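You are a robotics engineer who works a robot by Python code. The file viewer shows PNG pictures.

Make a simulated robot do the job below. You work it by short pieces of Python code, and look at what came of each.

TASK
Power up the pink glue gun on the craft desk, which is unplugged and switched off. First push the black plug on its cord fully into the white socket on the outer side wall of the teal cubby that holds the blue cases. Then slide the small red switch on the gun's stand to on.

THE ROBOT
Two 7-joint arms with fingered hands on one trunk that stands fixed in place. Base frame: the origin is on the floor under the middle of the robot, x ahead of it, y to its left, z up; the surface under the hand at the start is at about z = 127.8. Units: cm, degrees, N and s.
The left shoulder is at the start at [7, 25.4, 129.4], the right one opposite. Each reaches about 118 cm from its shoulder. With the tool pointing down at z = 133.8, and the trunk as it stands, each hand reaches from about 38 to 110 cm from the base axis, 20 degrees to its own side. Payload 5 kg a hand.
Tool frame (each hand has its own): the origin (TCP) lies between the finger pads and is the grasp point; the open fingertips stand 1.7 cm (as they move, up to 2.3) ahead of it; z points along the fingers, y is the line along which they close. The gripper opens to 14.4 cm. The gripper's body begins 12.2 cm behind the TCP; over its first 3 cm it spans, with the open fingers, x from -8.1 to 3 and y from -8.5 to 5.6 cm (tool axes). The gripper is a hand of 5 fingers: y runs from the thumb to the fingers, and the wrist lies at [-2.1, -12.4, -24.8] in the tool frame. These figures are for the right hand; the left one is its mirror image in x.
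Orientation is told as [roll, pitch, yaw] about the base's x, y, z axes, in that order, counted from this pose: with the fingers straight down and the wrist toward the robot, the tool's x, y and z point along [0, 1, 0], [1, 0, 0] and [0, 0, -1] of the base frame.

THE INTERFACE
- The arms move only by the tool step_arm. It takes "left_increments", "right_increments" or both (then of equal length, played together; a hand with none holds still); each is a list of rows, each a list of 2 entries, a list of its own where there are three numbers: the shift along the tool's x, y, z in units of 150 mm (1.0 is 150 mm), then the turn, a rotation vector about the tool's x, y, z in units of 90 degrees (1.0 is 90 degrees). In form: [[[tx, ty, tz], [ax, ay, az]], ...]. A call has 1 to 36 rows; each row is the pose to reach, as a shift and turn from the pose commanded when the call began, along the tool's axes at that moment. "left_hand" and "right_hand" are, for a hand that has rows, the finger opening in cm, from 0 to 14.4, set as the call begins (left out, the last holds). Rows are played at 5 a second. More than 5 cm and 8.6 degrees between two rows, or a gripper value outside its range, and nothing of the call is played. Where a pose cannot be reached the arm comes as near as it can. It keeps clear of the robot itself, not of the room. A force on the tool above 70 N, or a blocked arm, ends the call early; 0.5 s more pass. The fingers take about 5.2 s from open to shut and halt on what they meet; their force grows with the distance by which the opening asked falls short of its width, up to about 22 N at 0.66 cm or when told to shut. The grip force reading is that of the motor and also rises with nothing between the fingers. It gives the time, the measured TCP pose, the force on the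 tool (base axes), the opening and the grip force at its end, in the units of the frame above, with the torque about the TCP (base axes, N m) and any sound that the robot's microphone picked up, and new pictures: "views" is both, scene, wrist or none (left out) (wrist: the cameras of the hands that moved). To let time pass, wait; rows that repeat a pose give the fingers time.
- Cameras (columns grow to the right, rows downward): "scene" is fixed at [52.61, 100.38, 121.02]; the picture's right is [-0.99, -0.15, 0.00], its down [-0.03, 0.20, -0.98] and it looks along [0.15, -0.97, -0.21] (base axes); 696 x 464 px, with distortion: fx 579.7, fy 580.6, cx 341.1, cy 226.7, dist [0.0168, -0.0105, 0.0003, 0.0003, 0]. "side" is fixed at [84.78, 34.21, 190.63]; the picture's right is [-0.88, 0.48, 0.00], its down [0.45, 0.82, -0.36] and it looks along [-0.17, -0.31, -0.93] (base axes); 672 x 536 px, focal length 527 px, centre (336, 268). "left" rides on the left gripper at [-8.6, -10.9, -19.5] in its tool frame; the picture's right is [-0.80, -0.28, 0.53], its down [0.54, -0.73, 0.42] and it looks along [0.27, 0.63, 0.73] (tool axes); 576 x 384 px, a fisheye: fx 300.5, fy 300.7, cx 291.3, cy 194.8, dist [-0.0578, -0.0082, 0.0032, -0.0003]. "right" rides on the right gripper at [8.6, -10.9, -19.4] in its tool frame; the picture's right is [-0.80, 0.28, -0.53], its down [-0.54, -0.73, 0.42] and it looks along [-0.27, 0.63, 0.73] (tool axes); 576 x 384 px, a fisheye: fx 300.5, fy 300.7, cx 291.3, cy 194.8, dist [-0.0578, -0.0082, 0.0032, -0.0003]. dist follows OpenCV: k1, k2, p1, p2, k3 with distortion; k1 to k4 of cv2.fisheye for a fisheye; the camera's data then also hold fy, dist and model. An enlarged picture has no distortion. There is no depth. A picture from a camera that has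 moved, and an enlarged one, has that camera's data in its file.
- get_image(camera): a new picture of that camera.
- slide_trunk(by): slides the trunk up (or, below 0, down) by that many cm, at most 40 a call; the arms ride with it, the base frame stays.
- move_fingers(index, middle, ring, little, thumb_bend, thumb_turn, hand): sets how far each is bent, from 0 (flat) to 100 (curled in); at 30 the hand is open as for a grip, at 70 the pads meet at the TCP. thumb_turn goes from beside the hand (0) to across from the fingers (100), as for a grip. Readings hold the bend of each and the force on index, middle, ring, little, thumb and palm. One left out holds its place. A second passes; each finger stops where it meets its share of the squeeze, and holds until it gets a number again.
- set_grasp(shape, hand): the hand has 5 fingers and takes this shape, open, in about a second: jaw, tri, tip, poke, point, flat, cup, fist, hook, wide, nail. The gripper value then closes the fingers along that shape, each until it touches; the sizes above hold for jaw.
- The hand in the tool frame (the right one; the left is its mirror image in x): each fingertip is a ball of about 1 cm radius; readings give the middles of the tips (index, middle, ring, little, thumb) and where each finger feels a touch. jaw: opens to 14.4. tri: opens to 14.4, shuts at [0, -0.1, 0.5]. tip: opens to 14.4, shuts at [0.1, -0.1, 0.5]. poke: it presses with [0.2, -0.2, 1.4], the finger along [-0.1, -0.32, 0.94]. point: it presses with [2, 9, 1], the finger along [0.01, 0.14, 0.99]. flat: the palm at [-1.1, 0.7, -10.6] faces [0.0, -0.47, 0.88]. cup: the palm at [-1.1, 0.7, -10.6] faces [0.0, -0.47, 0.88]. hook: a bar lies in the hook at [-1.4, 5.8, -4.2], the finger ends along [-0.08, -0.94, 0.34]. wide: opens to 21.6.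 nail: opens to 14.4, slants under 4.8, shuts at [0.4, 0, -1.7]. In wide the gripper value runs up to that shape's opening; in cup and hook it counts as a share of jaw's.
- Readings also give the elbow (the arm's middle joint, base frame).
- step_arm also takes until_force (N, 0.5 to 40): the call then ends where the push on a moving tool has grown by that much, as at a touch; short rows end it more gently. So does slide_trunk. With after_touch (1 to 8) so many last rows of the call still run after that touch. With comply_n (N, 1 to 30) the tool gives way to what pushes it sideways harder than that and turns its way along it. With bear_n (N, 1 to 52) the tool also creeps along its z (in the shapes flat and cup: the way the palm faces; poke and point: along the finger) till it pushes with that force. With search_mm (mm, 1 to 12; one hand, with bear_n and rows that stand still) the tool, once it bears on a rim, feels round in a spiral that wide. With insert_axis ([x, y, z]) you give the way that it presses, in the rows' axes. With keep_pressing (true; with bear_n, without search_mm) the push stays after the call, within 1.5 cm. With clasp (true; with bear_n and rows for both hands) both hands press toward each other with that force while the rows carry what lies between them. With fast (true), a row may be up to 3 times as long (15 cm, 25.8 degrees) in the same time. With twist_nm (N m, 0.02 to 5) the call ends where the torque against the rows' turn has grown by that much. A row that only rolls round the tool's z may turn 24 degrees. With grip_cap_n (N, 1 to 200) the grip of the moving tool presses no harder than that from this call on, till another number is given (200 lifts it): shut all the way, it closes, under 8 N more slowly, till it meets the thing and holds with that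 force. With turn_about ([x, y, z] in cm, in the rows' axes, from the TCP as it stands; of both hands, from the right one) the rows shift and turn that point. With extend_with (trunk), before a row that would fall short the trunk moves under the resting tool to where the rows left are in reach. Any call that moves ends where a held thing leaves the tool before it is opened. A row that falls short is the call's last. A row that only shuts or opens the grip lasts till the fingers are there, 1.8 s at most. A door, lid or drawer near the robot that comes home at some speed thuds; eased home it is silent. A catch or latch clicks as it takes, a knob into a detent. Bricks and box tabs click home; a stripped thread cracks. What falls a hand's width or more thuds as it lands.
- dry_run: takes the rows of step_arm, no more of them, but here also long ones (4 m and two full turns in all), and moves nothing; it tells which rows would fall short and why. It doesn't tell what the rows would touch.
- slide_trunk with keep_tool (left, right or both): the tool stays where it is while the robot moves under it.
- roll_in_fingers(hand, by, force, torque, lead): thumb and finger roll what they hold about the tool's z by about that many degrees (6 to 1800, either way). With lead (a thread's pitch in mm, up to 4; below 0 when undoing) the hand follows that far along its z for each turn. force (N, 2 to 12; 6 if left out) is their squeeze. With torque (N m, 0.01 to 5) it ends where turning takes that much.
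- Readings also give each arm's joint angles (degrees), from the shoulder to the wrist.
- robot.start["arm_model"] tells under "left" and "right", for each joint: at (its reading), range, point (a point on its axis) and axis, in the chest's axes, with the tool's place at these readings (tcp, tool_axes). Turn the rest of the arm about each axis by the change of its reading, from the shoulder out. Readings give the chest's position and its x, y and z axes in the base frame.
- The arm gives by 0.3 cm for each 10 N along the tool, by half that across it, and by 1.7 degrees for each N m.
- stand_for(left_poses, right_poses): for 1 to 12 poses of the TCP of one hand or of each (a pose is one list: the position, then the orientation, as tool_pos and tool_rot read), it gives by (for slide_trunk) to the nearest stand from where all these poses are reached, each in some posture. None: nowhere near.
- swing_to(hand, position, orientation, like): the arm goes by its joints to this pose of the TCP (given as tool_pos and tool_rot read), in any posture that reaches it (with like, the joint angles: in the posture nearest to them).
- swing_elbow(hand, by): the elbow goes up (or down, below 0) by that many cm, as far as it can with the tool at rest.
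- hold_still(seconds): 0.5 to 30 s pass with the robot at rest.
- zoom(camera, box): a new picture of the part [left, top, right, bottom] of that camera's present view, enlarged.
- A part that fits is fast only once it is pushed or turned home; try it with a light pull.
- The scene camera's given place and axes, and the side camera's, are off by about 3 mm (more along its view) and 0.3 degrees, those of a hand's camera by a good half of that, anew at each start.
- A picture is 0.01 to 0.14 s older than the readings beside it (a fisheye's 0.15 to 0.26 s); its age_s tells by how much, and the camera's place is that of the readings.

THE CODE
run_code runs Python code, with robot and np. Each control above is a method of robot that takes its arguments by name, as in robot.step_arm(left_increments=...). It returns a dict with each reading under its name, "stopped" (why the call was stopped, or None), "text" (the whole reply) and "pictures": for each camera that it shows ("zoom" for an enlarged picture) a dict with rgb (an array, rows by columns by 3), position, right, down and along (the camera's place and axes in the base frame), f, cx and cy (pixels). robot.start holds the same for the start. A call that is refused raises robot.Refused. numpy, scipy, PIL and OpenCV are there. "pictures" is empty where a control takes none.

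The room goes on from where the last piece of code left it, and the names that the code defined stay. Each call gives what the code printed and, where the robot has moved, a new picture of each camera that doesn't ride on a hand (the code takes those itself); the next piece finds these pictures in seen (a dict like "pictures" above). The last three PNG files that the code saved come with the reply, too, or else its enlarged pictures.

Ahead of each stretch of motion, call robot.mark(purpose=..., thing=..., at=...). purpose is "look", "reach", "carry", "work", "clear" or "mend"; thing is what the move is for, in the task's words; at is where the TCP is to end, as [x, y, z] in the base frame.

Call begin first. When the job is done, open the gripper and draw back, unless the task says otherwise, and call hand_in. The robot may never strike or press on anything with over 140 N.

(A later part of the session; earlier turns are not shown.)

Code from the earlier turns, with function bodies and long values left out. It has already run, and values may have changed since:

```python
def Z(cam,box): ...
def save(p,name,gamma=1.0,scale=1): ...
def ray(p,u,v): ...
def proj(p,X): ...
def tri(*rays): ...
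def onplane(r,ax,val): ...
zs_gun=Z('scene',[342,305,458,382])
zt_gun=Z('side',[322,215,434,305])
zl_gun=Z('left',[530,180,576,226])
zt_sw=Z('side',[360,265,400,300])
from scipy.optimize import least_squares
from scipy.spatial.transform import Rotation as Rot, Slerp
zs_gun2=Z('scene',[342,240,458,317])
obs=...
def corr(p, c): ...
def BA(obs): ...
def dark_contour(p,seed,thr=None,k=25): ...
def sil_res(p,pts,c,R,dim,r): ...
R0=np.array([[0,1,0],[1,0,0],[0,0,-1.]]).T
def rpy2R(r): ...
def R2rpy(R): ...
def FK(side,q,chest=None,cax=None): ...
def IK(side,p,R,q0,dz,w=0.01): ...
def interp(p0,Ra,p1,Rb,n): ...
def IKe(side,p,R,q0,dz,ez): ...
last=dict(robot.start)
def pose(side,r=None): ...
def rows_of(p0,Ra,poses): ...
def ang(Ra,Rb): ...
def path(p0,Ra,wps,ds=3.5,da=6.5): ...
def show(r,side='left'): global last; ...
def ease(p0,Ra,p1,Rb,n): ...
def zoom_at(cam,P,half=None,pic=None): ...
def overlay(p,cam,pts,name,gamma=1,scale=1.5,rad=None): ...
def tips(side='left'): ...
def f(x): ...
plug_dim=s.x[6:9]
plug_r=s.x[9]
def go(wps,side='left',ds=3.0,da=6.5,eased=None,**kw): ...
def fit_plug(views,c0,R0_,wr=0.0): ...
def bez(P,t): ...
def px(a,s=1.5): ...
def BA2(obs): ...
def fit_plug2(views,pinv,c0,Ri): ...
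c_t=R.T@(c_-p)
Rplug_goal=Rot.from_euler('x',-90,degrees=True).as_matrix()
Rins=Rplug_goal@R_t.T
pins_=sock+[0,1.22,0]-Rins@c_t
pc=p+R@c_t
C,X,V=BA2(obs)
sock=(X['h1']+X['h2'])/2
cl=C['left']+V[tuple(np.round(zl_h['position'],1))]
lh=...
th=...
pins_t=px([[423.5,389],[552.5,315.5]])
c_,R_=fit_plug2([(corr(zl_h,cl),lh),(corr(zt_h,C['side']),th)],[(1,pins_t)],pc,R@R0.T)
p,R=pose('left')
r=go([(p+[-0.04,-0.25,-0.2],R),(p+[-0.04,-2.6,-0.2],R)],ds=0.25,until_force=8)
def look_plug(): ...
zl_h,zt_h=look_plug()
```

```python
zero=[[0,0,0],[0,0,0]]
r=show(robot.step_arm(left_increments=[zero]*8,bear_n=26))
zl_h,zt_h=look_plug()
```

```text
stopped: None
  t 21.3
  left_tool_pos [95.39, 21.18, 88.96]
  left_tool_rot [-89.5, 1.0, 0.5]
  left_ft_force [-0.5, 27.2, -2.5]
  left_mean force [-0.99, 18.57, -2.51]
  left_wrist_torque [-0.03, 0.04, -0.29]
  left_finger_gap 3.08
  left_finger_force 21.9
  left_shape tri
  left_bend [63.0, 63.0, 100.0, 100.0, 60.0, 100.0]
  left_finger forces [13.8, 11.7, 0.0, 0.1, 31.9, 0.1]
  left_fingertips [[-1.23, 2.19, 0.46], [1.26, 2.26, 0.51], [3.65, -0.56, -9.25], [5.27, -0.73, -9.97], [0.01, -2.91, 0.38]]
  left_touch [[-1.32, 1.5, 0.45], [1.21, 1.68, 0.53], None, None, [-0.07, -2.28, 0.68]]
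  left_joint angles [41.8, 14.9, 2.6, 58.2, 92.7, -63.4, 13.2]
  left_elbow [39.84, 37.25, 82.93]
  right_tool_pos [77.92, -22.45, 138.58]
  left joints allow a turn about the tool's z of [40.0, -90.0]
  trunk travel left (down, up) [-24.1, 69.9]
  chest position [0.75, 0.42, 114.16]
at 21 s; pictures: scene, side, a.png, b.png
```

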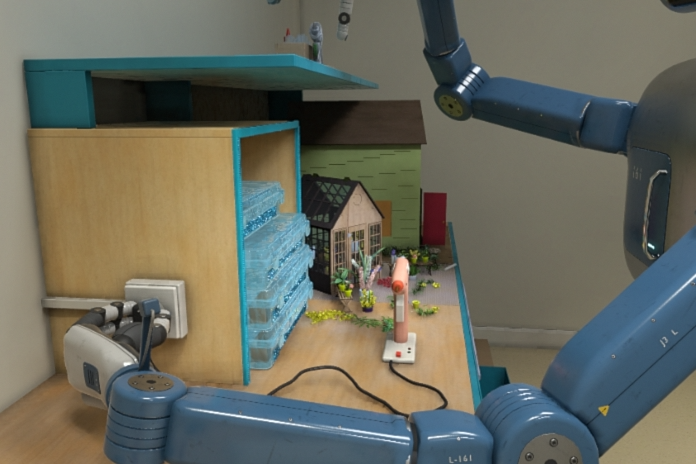

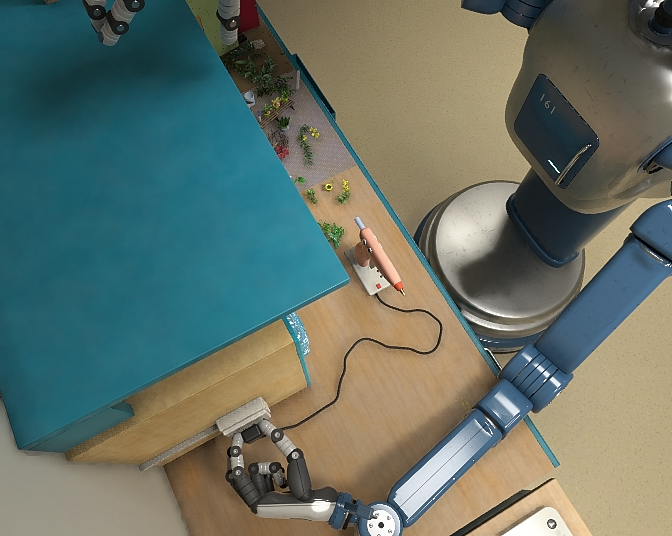

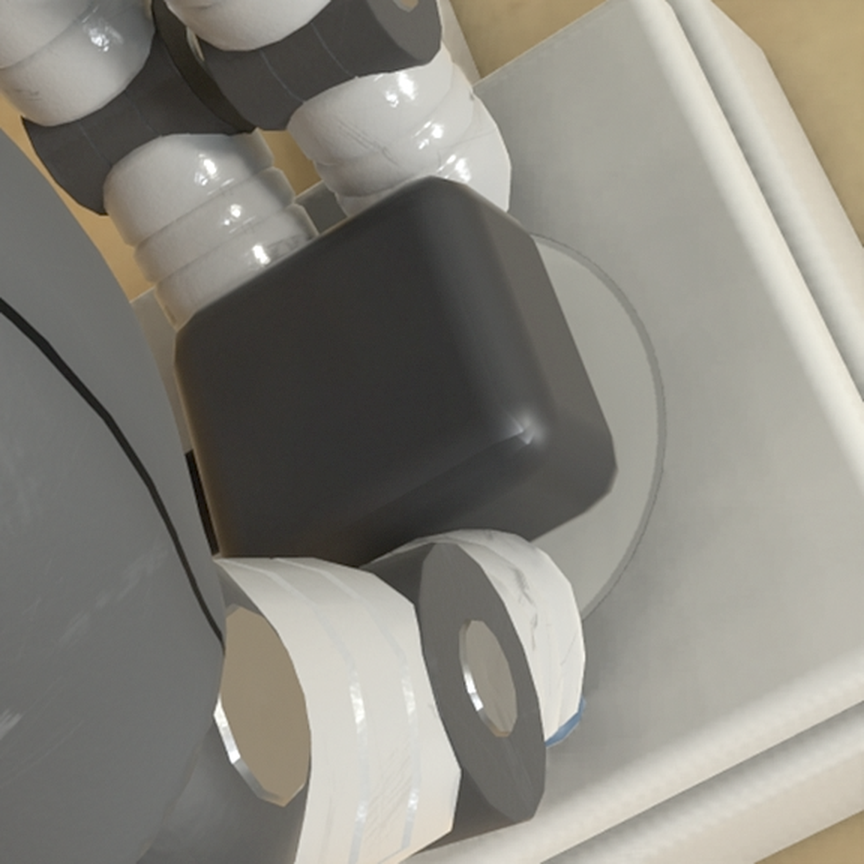

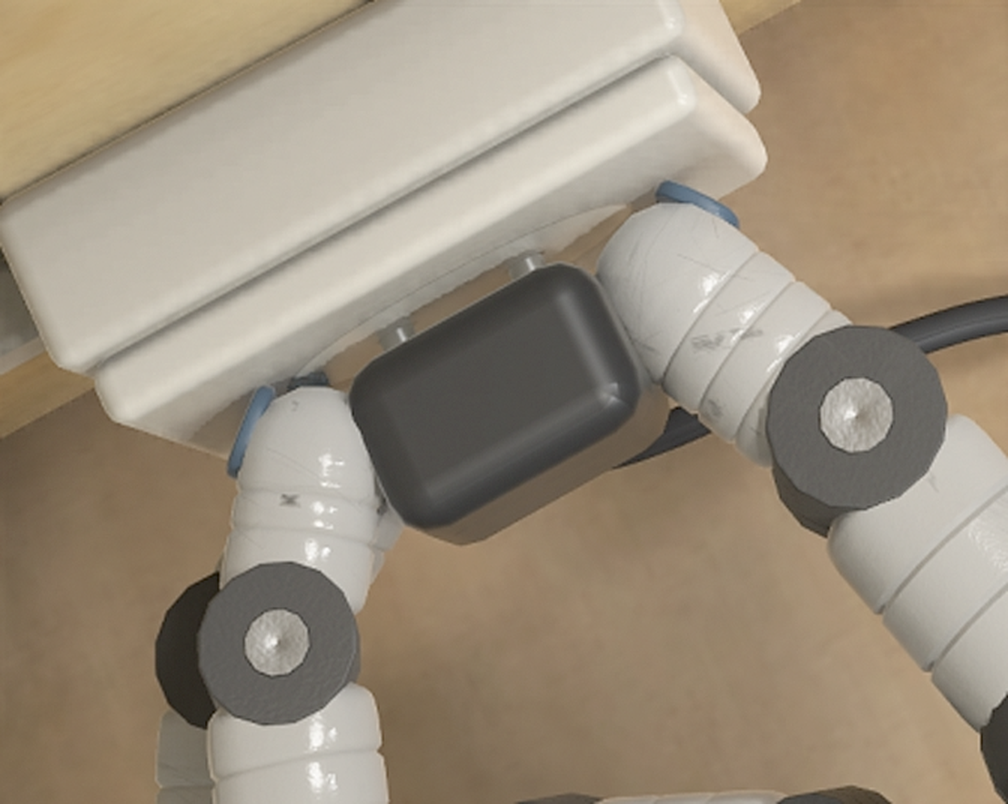

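```python
def gap_from_side(pic,th):
    q=corr(pic,C['side'])
    def f(x): return sil_res(q,th,sock+[x[0],x[1],0],Rot.from_euler('z',x[2],degrees=True).as_matrix()@Rplug_goal,plug_dim,plug_r)
    s=least_squares(f,[0,1.5,0]);print('dx, centre off face, yaw',s.x,'gap',s.x[1]-1.2,'sd',np.std(s.fun))
gap_from_side(zt_h,px([[560,263],[588,273],[668,405],[660,435],[625,462],[550,503],[490,537],[463,545],[412,529],[349,405],[358,376],[385,353],[470,307],[520,280]]))
zs_gun3=Z('scene',[342,305,458,382]);zt_gun3=Z('side',[360,265,400,300])
```

```text
dx, centre off face, yaw [-0.    1.58 -0.19] gap 0.37669069324253046 sd 0.008917941506723707
at 21 s; pictures: 073_zoom.png, 074_zoom.png
```

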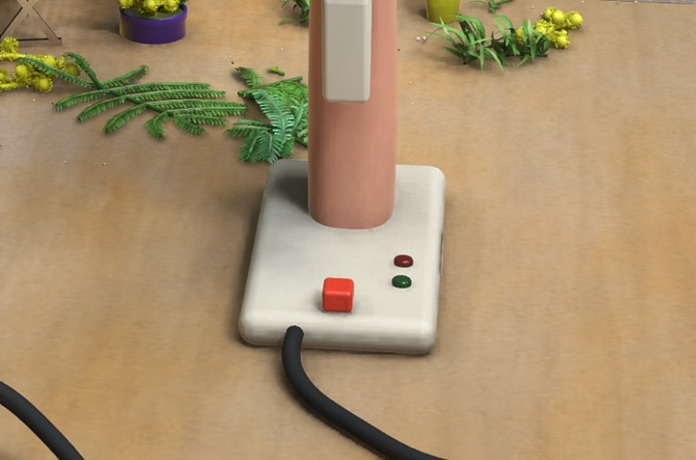

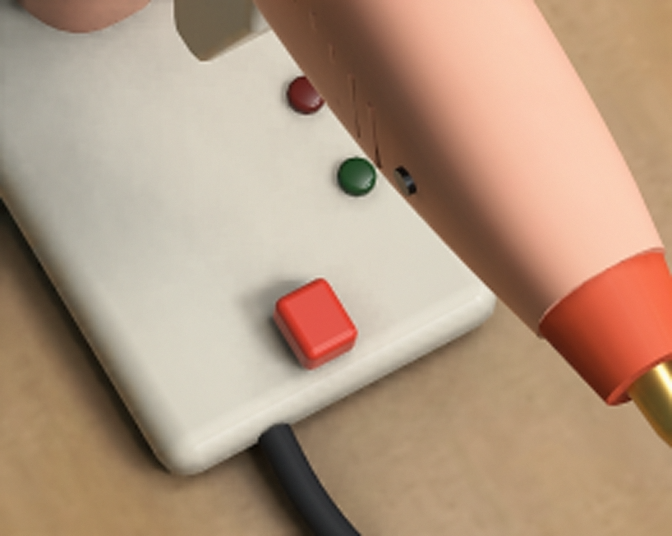

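```python
g=robot.get_image(camera='left');print(g['text'])
sw=X['sw']
for dz in(-15,-8,0):
  for rpy in([0,-8,0],[0,-5,-15],[-15,-8,0],[-15,-8,-15]):
    R=rpy2R(rpy);pt=sw+[0,1.6,0.4]-R@np.array([-2,8.9,0])
    q=np.array(last['left_joint angles']);p0,Ra=pose('left')
    for pp,RR in interp(p0+[0,8,dz+15],Ra,pt,R,12):q,e,pts=IK('left',pp,RR,q,dz)
    print(dz,rpy,pt,q.round(0),round(e,2),pts[3].round(0),pts[5].round(0))
```

```text
taken
-15 [0, -8, 0] [48.41  8.04 77.19] [  17.   23.  -48.  144.   -7. -110.   49.] 1.52 [22. 41. 73.] [ 34.   9. 100.]
-15 [0, -5, -15] [49.18 10.27 77.65] [  17.   30.  -38.  144.   14. -100.   39.] 1.72 [22. 47. 76.] [ 37.  16. 101.]
-15 [-15, -8, 0] [48.48  7.97 76.68] [  4.  24. -31. 144.   5. -91.  47.] 2.77 [13. 42. 71.] [36. 16. 97.]
-15 [-15, -8, -15] [49.28 10.17 76.68] [  3.  31. -22. 144.  26. -82.  35.] 0.89 [12. 48. 74.] [37. 22. 98.]
-8 [0, -8, 0] [48.41  8.04 77.19] [  3.  22. -43. 141. -14. -96.  44.] 0.01 [12. 41. 77.] [ 33.  10. 100.]
-8 [0, -5, -15] [49.18 10.27 77.65] [  5.  29. -35. 142.   6. -90.  33.] 0.01 [13. 46. 80.] [ 36.  16. 101.]
-8 [-15, -8, 0] [48.48  7.97 76.68] [ -8.  21. -28. 142.  -1. -80.  41.] 0.01 [ 4. 40. 77.] [33. 16. 98.]
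-8 [-15, -8, -15] [49.28 10.17 76.68] [ -7.  27. -20. 140.  21. -73.  27.] 0.0 [ 5. 46. 79.] [36. 22. 98.]
0 [0, -8, 0] [48.41  8.04 77.19] [ -8.  18. -37. 134. -20. -82.  40.] 0.01 [ 3. 38. 84.] [ 33.  10. 100.]
0 [0, -5, -15] [49.18 10.27 77.65] [ -6.  25. -32. 135.   0. -77.  27.] 0.0 [ 6. 44. 86.] [ 36.  16. 101.]
0 [-15, -8, 0] [48.48  7.97 76.68] [-17.  15. -23. 134.  -3. -66.  34.] 0.0 [-3. 36. 85.] [33. 16. 98.]
0 [-15, -8, -15] [49.28 10.17 76.68] [-14.  23. -18. 132.  19. -63.  19.] 0.0 [-0. 42. 86.] [36. 22. 98.]
at 21 s; pictures: none, as the robot has not moved
```

```python
robot.mark(purpose='reach',thing='back of the black plug',at=[95.1,26.0,88.8])
rows=[[[0,0,-d/15],[0,0,0]] for d in(0.1,0.25,0.5,0.9,1.6,2.6,3.7,4.6,5.2)]
r=show(robot.step_arm(left_increments=rows,left_hand=5.5))
zl_h,zt_h=look_plug()
```

```text
stopped: None
  t 25.8
  left_tool_pos [95.13, 24.7, 88.91]
  left_tool_rot [-89.3, 1.0, 0.4]
  left_ft_force [0.0, -0.2, 0.4]
  left_wrist_torque [0.04, -0.01, 0.0]
  left_finger_gap 5.46
  left_finger_force 0.1
  left_shape tri
  left_bend [55.0, 55.0, 95.0, 96.0, 55.0, 100.0]
  left_finger forces [0.1, 0.0, 0.0, 0.0, 0.0, 0.0]
  left_fingertips [[-1.25, 3.81, 0.62], [1.21, 3.68, 0.48], [3.48, -0.94, -7.79], [5.07, -1.09, -8.73], [0.04, -3.84, 0.46]]
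  left_joint angles [42.9, 16.8, 4.3, 55.2, 94.1, -66.2, 11.2]
  left_elbow [40.04, 39.26, 83.81]
  right_tool_pos [77.78, -22.65, 138.62]
  left joints allow a turn about the tool's z of [40.0, -90.0]
  trunk travel left (down, up) [-24.1, 69.9]
  chest position [0.77, -0.11, 114.23]
at 26 s; pictures: scene, side, a.png, b.png
```

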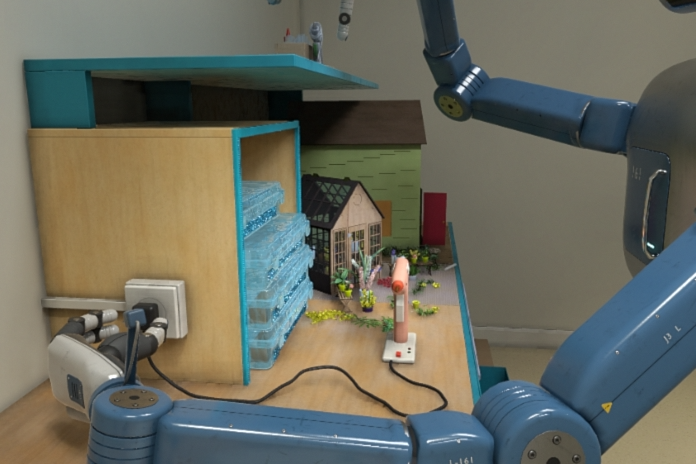

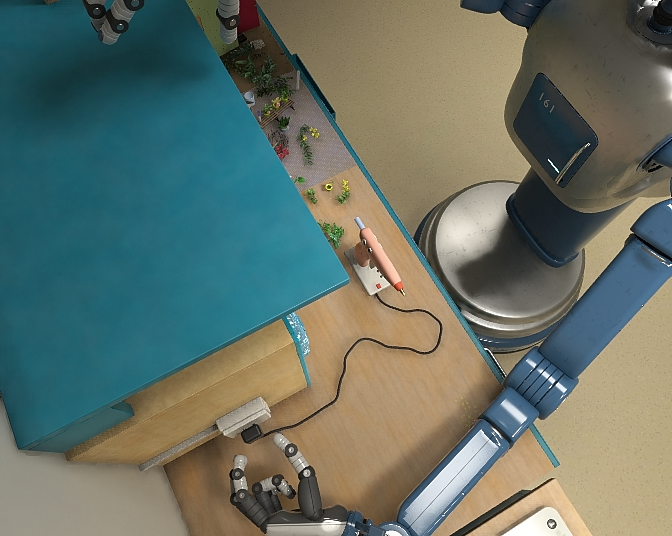

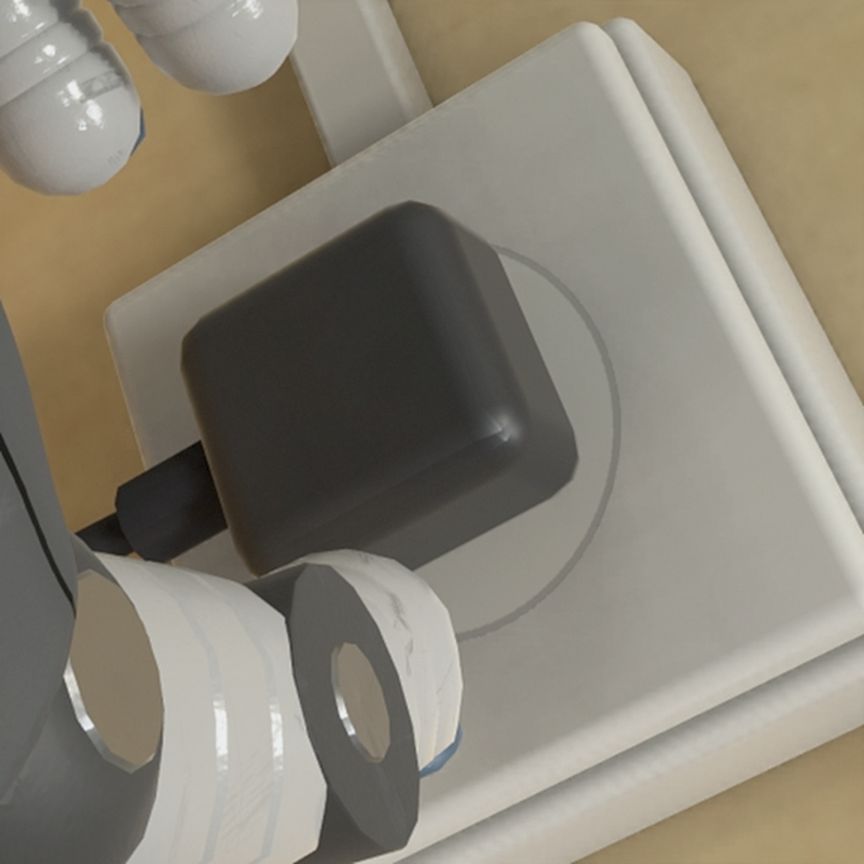

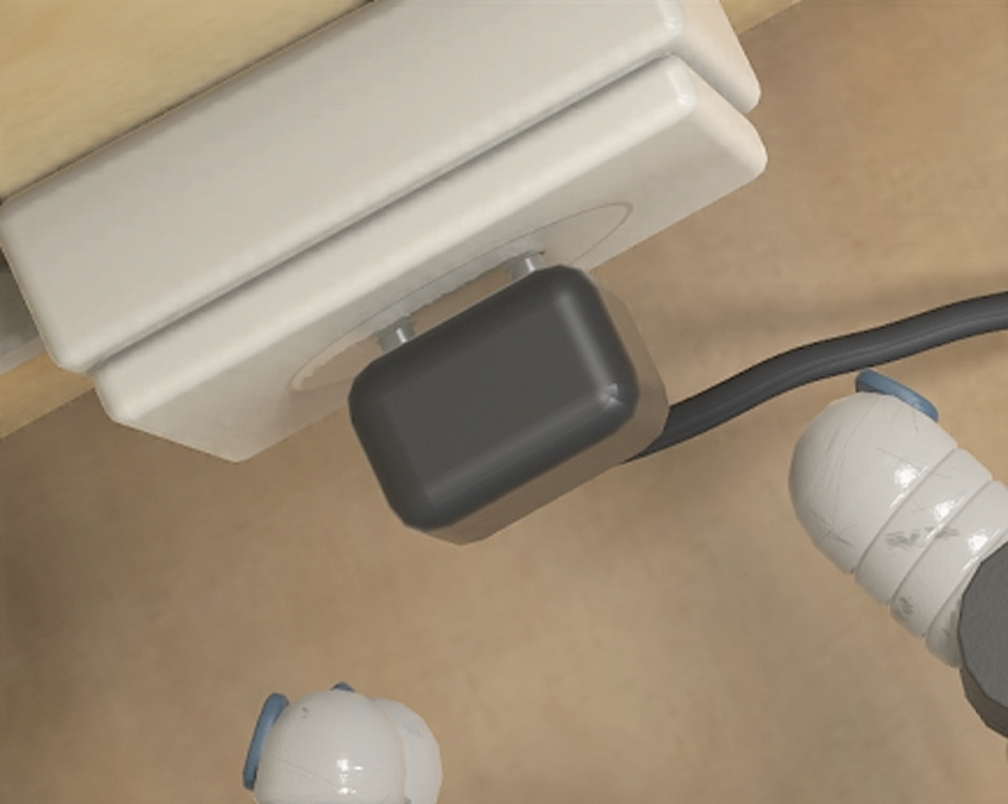

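```python
r=show(robot.set_grasp(shape='poke',hand='left'))
print(tips())
zl_h=zoom_at('left',sock+[0,3,0],70);save(zl_h,'a.png',0.7,1.5)
zt_h=zoom_at('side',sock+[0,4,0],50);save(zt_h,'b.png',0.7,1.5)
```

```text
stopped: None
  t 27.4
  left_tool_pos [95.1, 24.72, 88.89]
  left_tool_rot [-89.2, 1.0, 0.4]
  left_ft_force [0.0, 0.5, 0.0]
  left_wrist_torque [0.0, 0.02, 0.0]
  left_finger_gap 0.0
  left_finger_force 0.0
  left_shape poke
  left_bend [70.0, 90.0, 93.0, 93.0, 100.0, 96.0]
  left_finger forces [0.1, 0.1, 0.0, 0.0, 0.1, 0.1]
  left_fingertips [[-0.31, 0.48, 0.62], [1.37, -0.53, -5.87], [3.63, -1.06, -7.36], [5.35, -1.28, -8.14], [-1.37, -0.05, -5.29]]
  left_joint angles [42.8, 16.8, 4.3, 55.4, 94.0, -66.2, 11.3]
  left_elbow [40.2, 39.12, 83.74]
  right_tool_pos [77.87, -22.65, 138.51]
  trunk travel left (down, up) [-24.1, 69.9]
  chest position [0.75, -0.11, 114.23]
[[95.59 24.1  89.18]
 [94.51 30.6  87.61]
 [93.93 32.12 85.38]
 [93.67 32.92 83.68]
 [95.04 29.99 90.33]]
at 27 s; pictures: scene, side, a.png, b.png
```

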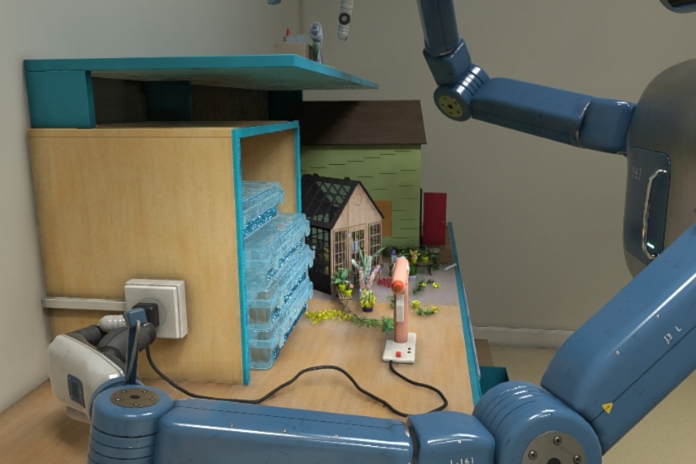

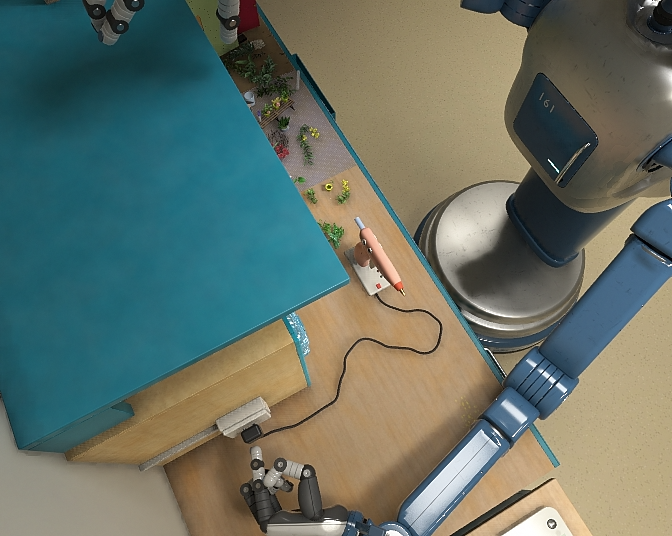

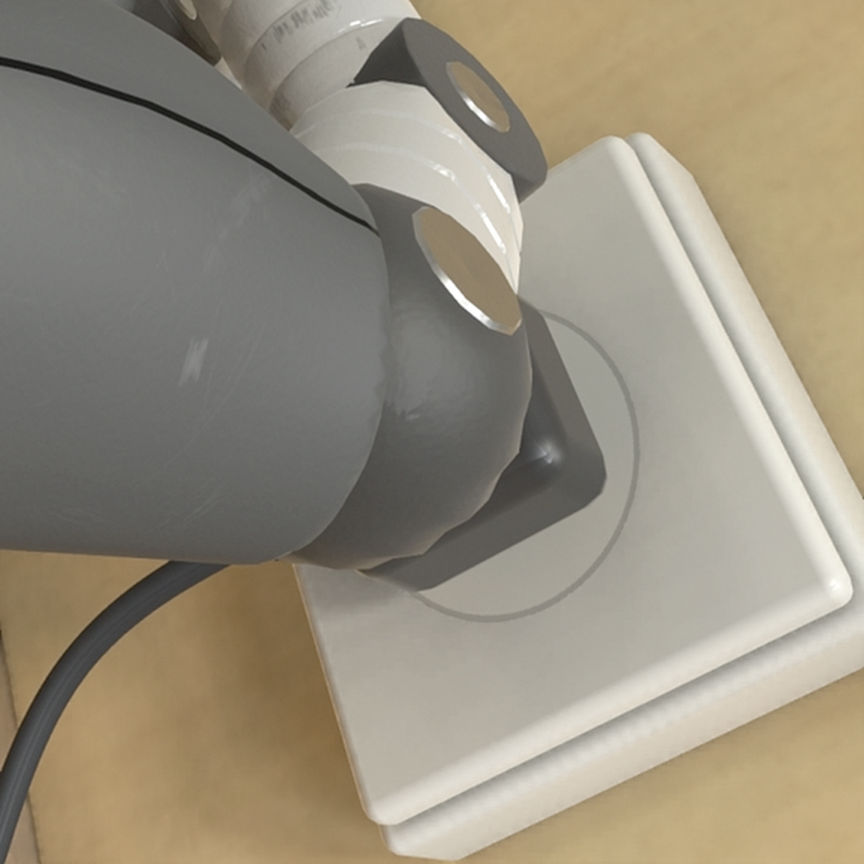

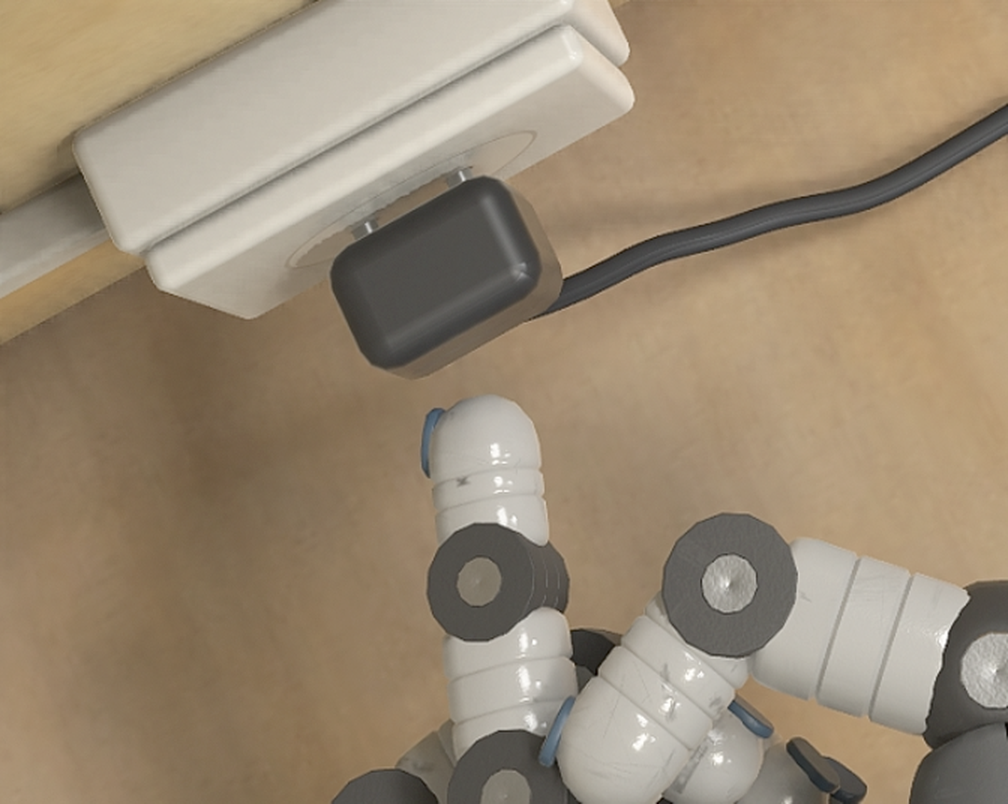

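```python
p,R=pose('left')
robot.mark(purpose='work',thing='black plug into the white socket',at=[94.8,23.6,88.8])
r=go([(p+[-0.35,-0.5,-0.1],R),(p+[-0.35,-3.4,-0.1],R)],ds=0.3,until_force=35)
zl_h,zt_h=look_plug()
save(Z('side',[360,265,400,300]),'c.png')
```

```text
stopped: None
  t 30.5
  left_tool_pos [94.97, 23.28, 88.88]
  left_tool_rot [-89.9, 1.1, 1.1]
  left_ft_force [-0.2, 32.6, -1.8]
  left_wrist_torque [-0.24, 0.01, 0.06]
  left_finger_gap 0.0
  left_finger_force 0.0
  left_shape poke
  left_bend [71.0, 93.0, 95.0, 96.0, 100.0, 100.0]
  left_finger forces [32.9, 0.0, 0.0, 0.0, 0.1, 0.1]
  left_fingertips [[-0.4, -0.39, 0.39], [1.21, -0.51, -6.72], [3.62, -1.03, -7.82], [5.3, -1.16, -8.7], [-0.79, -0.61, -5.88]]
  left_touch [[-0.88, 0.13, 1.39], None, None, None, None]
  left_joint angles [41.5, 15.6, 4.0, 58.0, 93.0, -64.3, 12.9]
  left_elbow [39.14, 38.14, 83.04]
  right_tool_pos [77.9, -22.25, 138.62]
  left joints allow a turn about the tool's z of [40.0, -90.0]
  trunk travel left (down, up) [-24.1, 69.9]
  chest position [0.78, 0.31, 114.18]
  heard snap
at 31 s; pictures: scene, side, a.png, b.png, c.png
```

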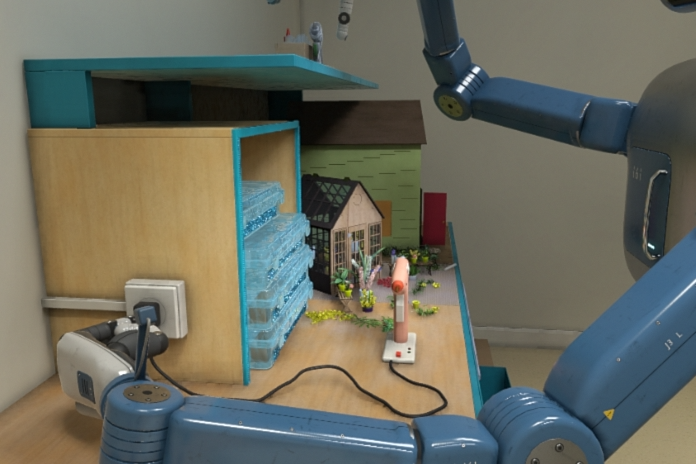

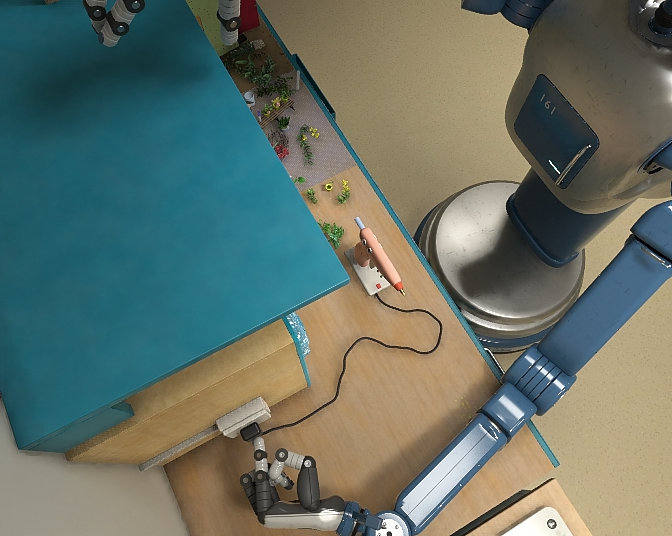

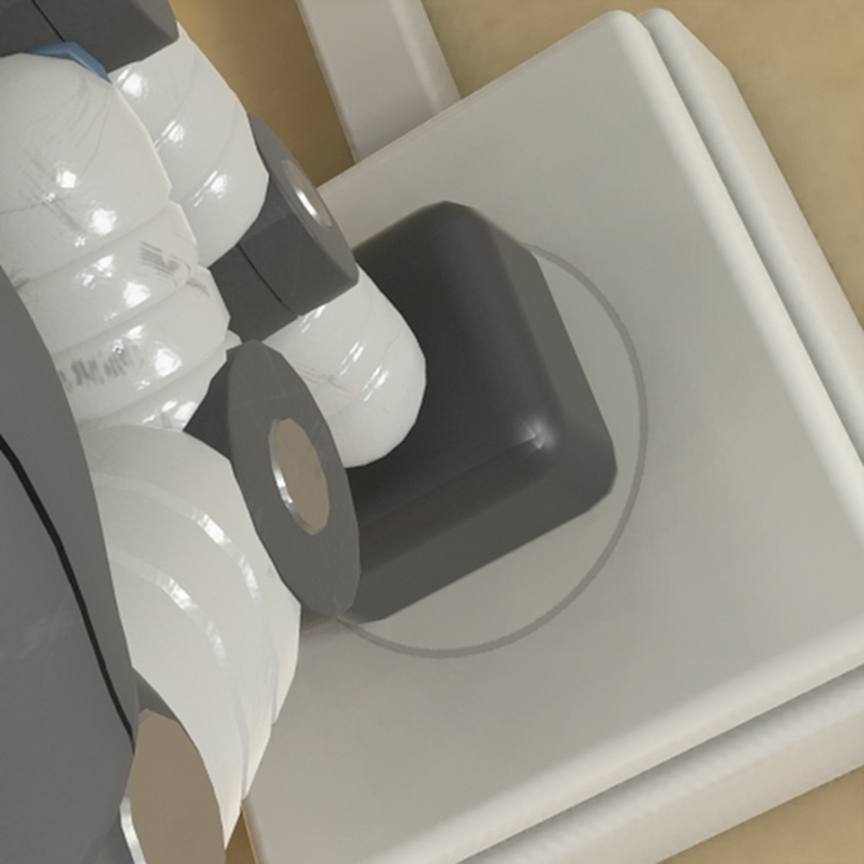

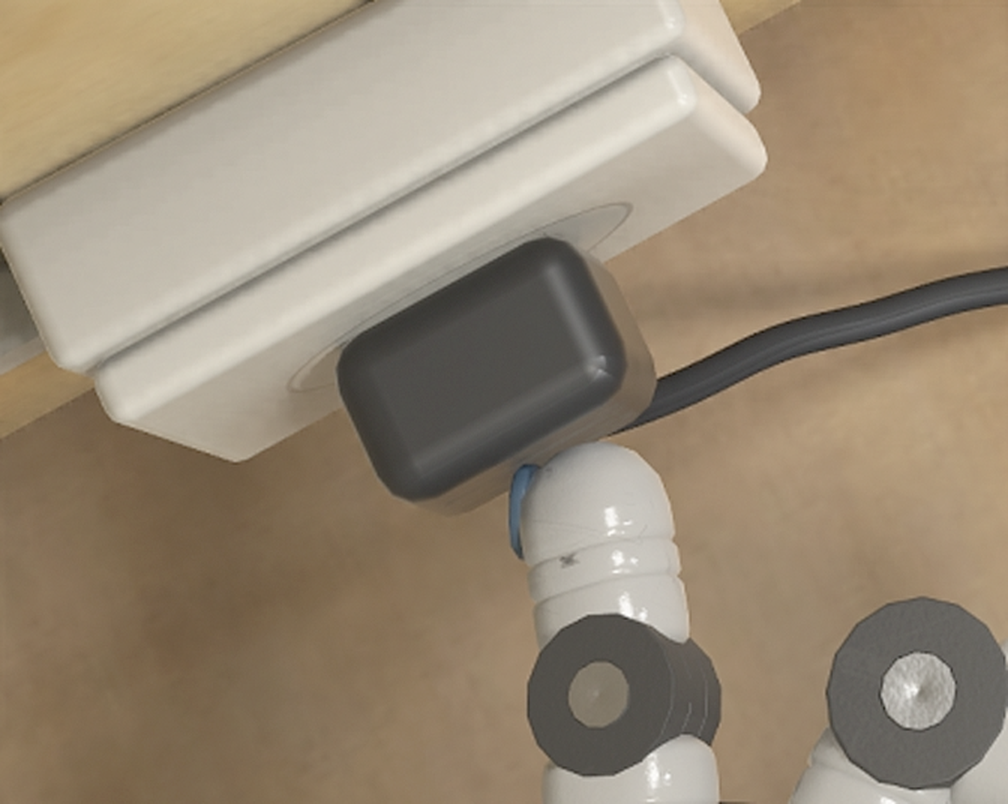

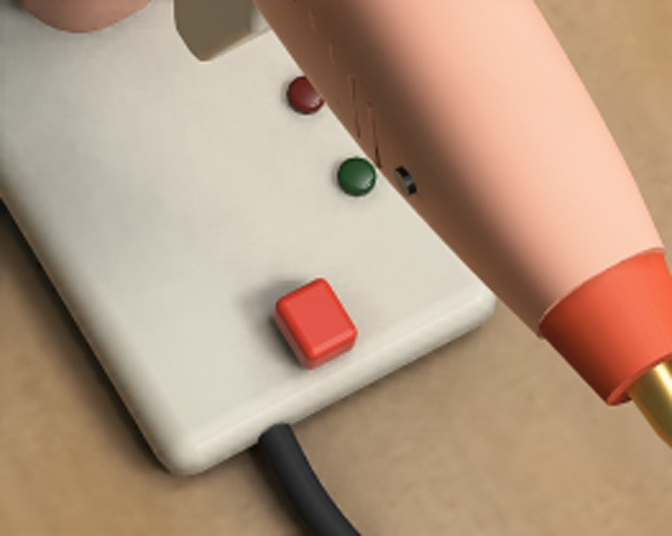

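```python
gap_from_side(zt_h,px([[548,237],[574,246],[615,285],[655,372],[648,405],[615,430],[480,507],[450,516],[400,499],[365,445],[337,378],[346,348],[372,326],[455,281],[510,252]]))
cmd=(p+[-0.35,-3.4,-0.1],R)
qt=corr(zt_gun,C['side']);qs=corr(zs_gun,C['scene']);ql=corr(zl_gun,C['left']);sw=X['sw']
print('switch top',sw)
for n,(u,v) in dict(fl=(286,481),fr=(410,418),bl=(132,222)).items():print(n,onplane(ray(qt,u,v),2,77.0))
q=corr(zt_sw,C['side'])
for u,v in[(277,303),(324,278),(357,331),(308,357)]:print('sw corner',onplane(ray(q,u,v),2,sw[2]))
print('sw front bottom',onplane(ray(qs,338,311),1,sw[1]+.6),'front top',onplane(ray(qs,338,290),1,sw[1]+.6))
print('stand foot',onplane(ray(qs,340,350),1,5.6))
print('trigger bottom',tri(ray(qs,347,101),ray(qt,308,317)))
print('handle foot',onplane(ray(qs,351,228),2,77.3))
print('barrel underside',[onplane(ray(corr(zs_gun2,C['scene']),343,329),1,y) for y in(2,5,8)])
```

```text
dx, centre off face, yaw [-0.01  1.18  0.02] gap -0.021747904316728794 sd 0.008076909267808218
switch top [57.22  4.44 78.03]
fl [60.01  5.29 77.  ]
fr [54.56  5.37 77.  ]
bl [59.96 -6.9  77.  ]
sw corner [57.62  3.99 78.03]
sw corner [56.81  3.99 78.03]
sw corner [56.81  4.94 78.03]
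sw corner [57.65  4.94 78.03]
sw front bottom [57.19  5.04 77.44] front top [57.2   5.04 78.1 ]
stand foot [57.09  5.6  76.48]
trigger bottom (array([57.25,  1.56, 82.58]), [0.07, 0.07])
handle foot [57.13 -1.37 77.3 ]
barrel underside [array([57.34,  2.  , 87.75]), array([57.2 ,  5.  , 88.77]), array([57.05,  8.  , 89.78])]
at 31 s; pictures: none, as the robot has not moved
```

```python
Rsw=rpy2R([-8,-8,0]);tipP=np.array([-2,8.9,0.0])
pre_sw=sw+[0,3.0,2.2]-Rsw@tipP
mid=np.array([68,30,84.])
p0,Ra=cmd
sl=Slerp([0,1],Rot.from_matrix([Ra,Rsw]))
w1=[(p0+[0,d,0],Ra) for d in(1.2,2.8,4.6)]
s0=w1[-1][0];N=17
w1+=[(bez([s0,s0+[0,8,2],mid+[12,4,5],mid],t),sl(t).as_matrix()) for t in np.linspace(0,1,N+1)[1:]]
q=np.array(last['left_joint angles'])
def deskdist(a,b):
    P=a+(b-a)*np.linspace(0,1,30)[:,None];return np.hypot(np.maximum(45-P[:,0],0),np.maximum(P[:,2]-76.2,0)).min()
for i,(pp,RR) in enumerate(w1):
    q,e,pts=IK('left',pp,RR,q,-15)
    if i%2:print(i,pp,q.round(0),pts[3].round(0),pts[5].round(0),round(deskdist(pts[3],pts[5]),1),'cam',(pp+RR@[-8.6,-10.9,-19.5]).round(0))
for pp,RR in interp(mid+[0,0,13],Rsw,pre_sw,Rsw,6)+[(pre_sw+[0,-2.5,-1.8],Rsw)]:
    q,e,pts=IK('left',pp,RR,q,-2);print(pp,q.round(0),round(e,2),pts[3].round(0),pts[5].round(0),round(deskdist(pts[3],pts[5]),1),'cam',(pp+RR@[-8.6,-10.9,-19.5]).round(0))
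allp=w1+[(pp-[0,0,13],RR) for pp,RR in interp(mid+[0,0,13],Rsw,pre_sw,Rsw,6)+[(pre_sw+[0,-2.5,-1.8],Rsw)]]
print(robot.dry_run(left_increments=rows_of(p0,Ra,allp))['text'])
```

```text
1 [94.75 24.12 88.79] [ 43.  16.   4.  55.  94. -66.  11.] [40. 39. 84.] [82. 49. 87.] 8.0 cam [84. 43. 98.]
3 [94.6  27.25 89.1 ] [ 44.  19.   3.  55.  92. -67.  10.] [40. 41. 85.] [82. 52. 90.] 9.3 cam [ 84.  46. 100.]
5 [93.47 29.44 89.5 ] [ 43.  23.   0.  60.  87. -68.  13.] [39. 44. 85.] [80. 54. 94.] 10.3 cam [ 82.  46. 103.]
7 [91.37 31.02 89.59] [ 41.  27.  -2.  68.  82. -68.  16.] [37. 47. 85.] [78. 54. 98.] 11.0 cam [ 80.  45. 105.]
9 [88.47 32.04 89.37] [ 38.  31.  -4.  78.  76. -69.  19.] [35. 49. 85.] [ 75.  53. 101.] 12.0 cam [ 76.  43. 107.]
11 [84.94 32.54 88.87] [ 35.  35.  -6.  88.  70. -70.  23.] [32. 52. 85.] [ 71.  52. 104.] 13.4 cam [ 72.  40. 108.]
13 [80.96 32.54 88.07] [ 31.  39.  -7.  98.  64. -71.  28.] [29. 54. 85.] [ 66.  49. 106.] 15.2 cam [ 68.  37. 108.]
15 [76.7  32.1  86.99] [ 27.  42.  -8. 108.  56. -74.  32.] [26. 56. 85.] [ 62.  45. 107.] 17.1 cam [ 64.  33. 107.]
17 [72.32 31.24 85.63] [ 24.  44. -11. 118.  48. -77.  36.] [24. 58. 85.] [ 57.  41. 107.] 18.9 cam [ 59.  29. 105.]
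19 [68. 30. 84.] [ 22.  46. -15. 126.  38. -82.  39.] [22. 58. 85.] [ 52.  36. 106.] 20.2 cam [ 54.  24. 103.]
[64.74 26.57 93.95] [ 17.  44. -17. 131.  32. -82.  42.] 0.0 [20. 57. 96.] [ 49.  32. 116.] 30.2 cam [ 51.  21. 113.]
[61.48 23.14 90.91] [ 13.  42. -20. 135.  25. -83.  45.] 0.0 [18. 56. 94.] [ 46.  29. 113.] 29.7 cam [ 48.  17. 110.]
[58.22 19.71 87.86] [  9.  40. -24. 137.  18. -83.  48.] 0.0 [16. 54. 91.] [ 43.  25. 110.] 29.1 cam [ 45.  14. 107.]
[54.97 16.28 84.81] [  5.  37. -29. 139.  10. -83.  50.] 0.0 [14. 52. 89.] [ 39.  22. 107.] 28.7 cam [ 41.  10. 104.]
[51.71 12.85 81.76] [  2.  34. -34. 140.   1. -82.  51.] 0.0 [11. 50. 88.] [ 36.  18. 104.] 28.2 cam [ 38.   7. 101.]
[48.45  9.42 78.72] [ -2.  31. -40. 139.  -7. -81.  53.] 0.0 [ 8. 47. 86.] [ 33.  15. 101.] 27.6 cam [35.  4. 98.]
[48.45  6.92 76.92] [ -2.  28. -42. 136. -11. -80.  53.] 0.0 [ 8. 45. 85.] [33. 12. 99.] 26.1 cam [35.  1. 96.]
every row is in reach
left fingertips at the last pose, as now bent (base frame): [[48.3, 6.4, 63.6], [47.2, 9.0, 70.2], [46.6, 11.5, 70.9], [46.3, 13.3, 71.5], [47.2, 6.9, 69.6]]
at 31 s; pictures: scene, side
```

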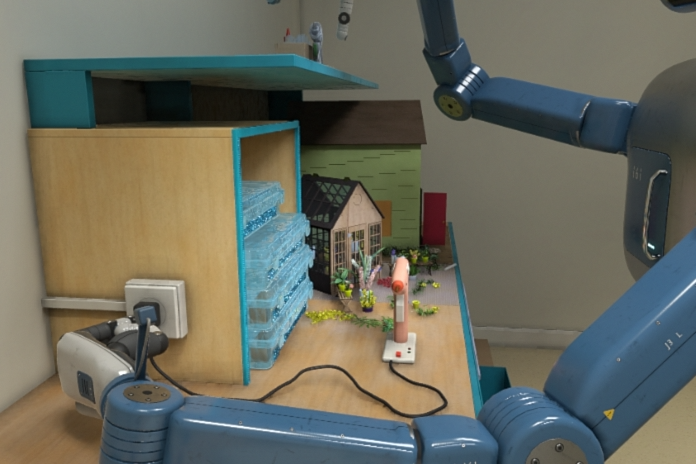

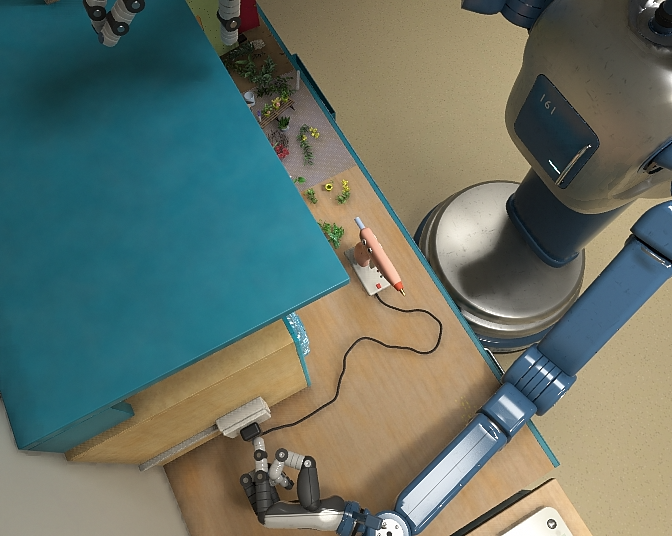

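```python
mid=np.array([63,28,83.5])
w1=[(p0+[0,d,0],Ra) for d in(1.2,2.8,4.6)]
w1+=[(bez([s0,s0+[0,7,2],mid+[12,4,4],mid],t),sl(t).as_matrix()) for t in np.linspace(0,1,N+1)[1:]]
robot.mark(purpose='reach',thing='small red switch',at=[round(float(v),1) for v in pre_sw])
r=show(robot.step_arm(left_increments=rows_of(p0,Ra,w1)))
if r['stopped'] is None:
    r=robot.slide_trunk(by=13,keep_tool='left');print(r['stopped'])
    r=show(robot.set_grasp(shape='point',hand='left'))
    print(tips())
    g=robot.get_image(camera='left')['pictures']['left'];save(g,'a.png',scale=2)
    save(zoom_at('side',sock+[0,1.5,0],36),'b.png',0.7)
    save(zoom_at('scene',mid+[0,0,8],130),'c.png',0.8,1.5)
```

```text
stopped: None
  t 35.0
  left_tool_pos [63.07, 27.84, 83.55]
  left_tool_rot [-8.2, -8.8, 0.4]
  left_ft_force [1.0, 0.1, -0.4]
  left_wrist_torque [0.02, 0.03, -0.01]
  left_finger_gap 0.0
  left_finger_force 0.1
  left_shape poke
  left_bend [71.0, 93.0, 95.0, 96.0, 100.0, 100.0]
  left_finger forces [0.0, 0.0, 0.0, 0.0, 0.0, 0.0]
  left_fingertips [[-0.29, 0.04, 0.39], [1.21, -0.51, -6.72], [3.62, -1.03, -7.82], [5.3, -1.16, -8.7], [-0.91, -0.48, -5.76]]
  left_joint angles [16.6, 48.3, -14.5, 134.7, 35.3, -83.1, 44.8]
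  left_elbow [19.52, 59.58, 84.83]
  right_tool_pos [77.96, -22.52, 138.66]
  left joints allow a turn about the tool's z of [230.0, -40.0]
  trunk travel left (down, up) [-24.1, 69.9]
  chest position [0.55, 0.04, 114.27]
None
stopped: None
  t 39.1
  left_tool_pos [63.09, 27.93, 83.51]
  left_tool_rot [-8.3, -8.3, 0.3]
  left_ft_force [-0.3, 0.3, 0.0]
  left_wrist_torque [0.03, 0.0, 0.02]
  left_finger_gap 0.0
  left_finger_force 0.0
  left_shape point
  left_bend [27.0, 99.0, 97.0, 97.0, 100.0, 60.0]
  left_finger forces [0.0, 0.1, 0.1, 0.1, 0.0, 0.0]
  left_fingertips [[-1.98, 9.06, -0.11], [1.43, -0.98, -7.92], [3.48, -1.53, -8.32], [5.28, -1.35, -8.93], [-2.58, 4.73, -3.75]]
  left_joint angles [4.8, 45.7, -17.2, 128.2, 25.0, -69.0, 42.6]
  left_elbow [13.13, 57.81, 93.91]
  right_tool_pos [77.97, -22.45, 151.61]
  trunk travel left (down, up) [-37.1, 56.9]
  chest position [0.61, 0.05, 126.98]
[[72.01 26.03 85.21]
 [61.01 30.48 90.92]
 [60.44 32.56 90.94]
 [60.55 34.43 91.3 ]
 [67.19 25.94 88.23]]
at 39 s; pictures: scene, side, a.png, b.png, c.png
```

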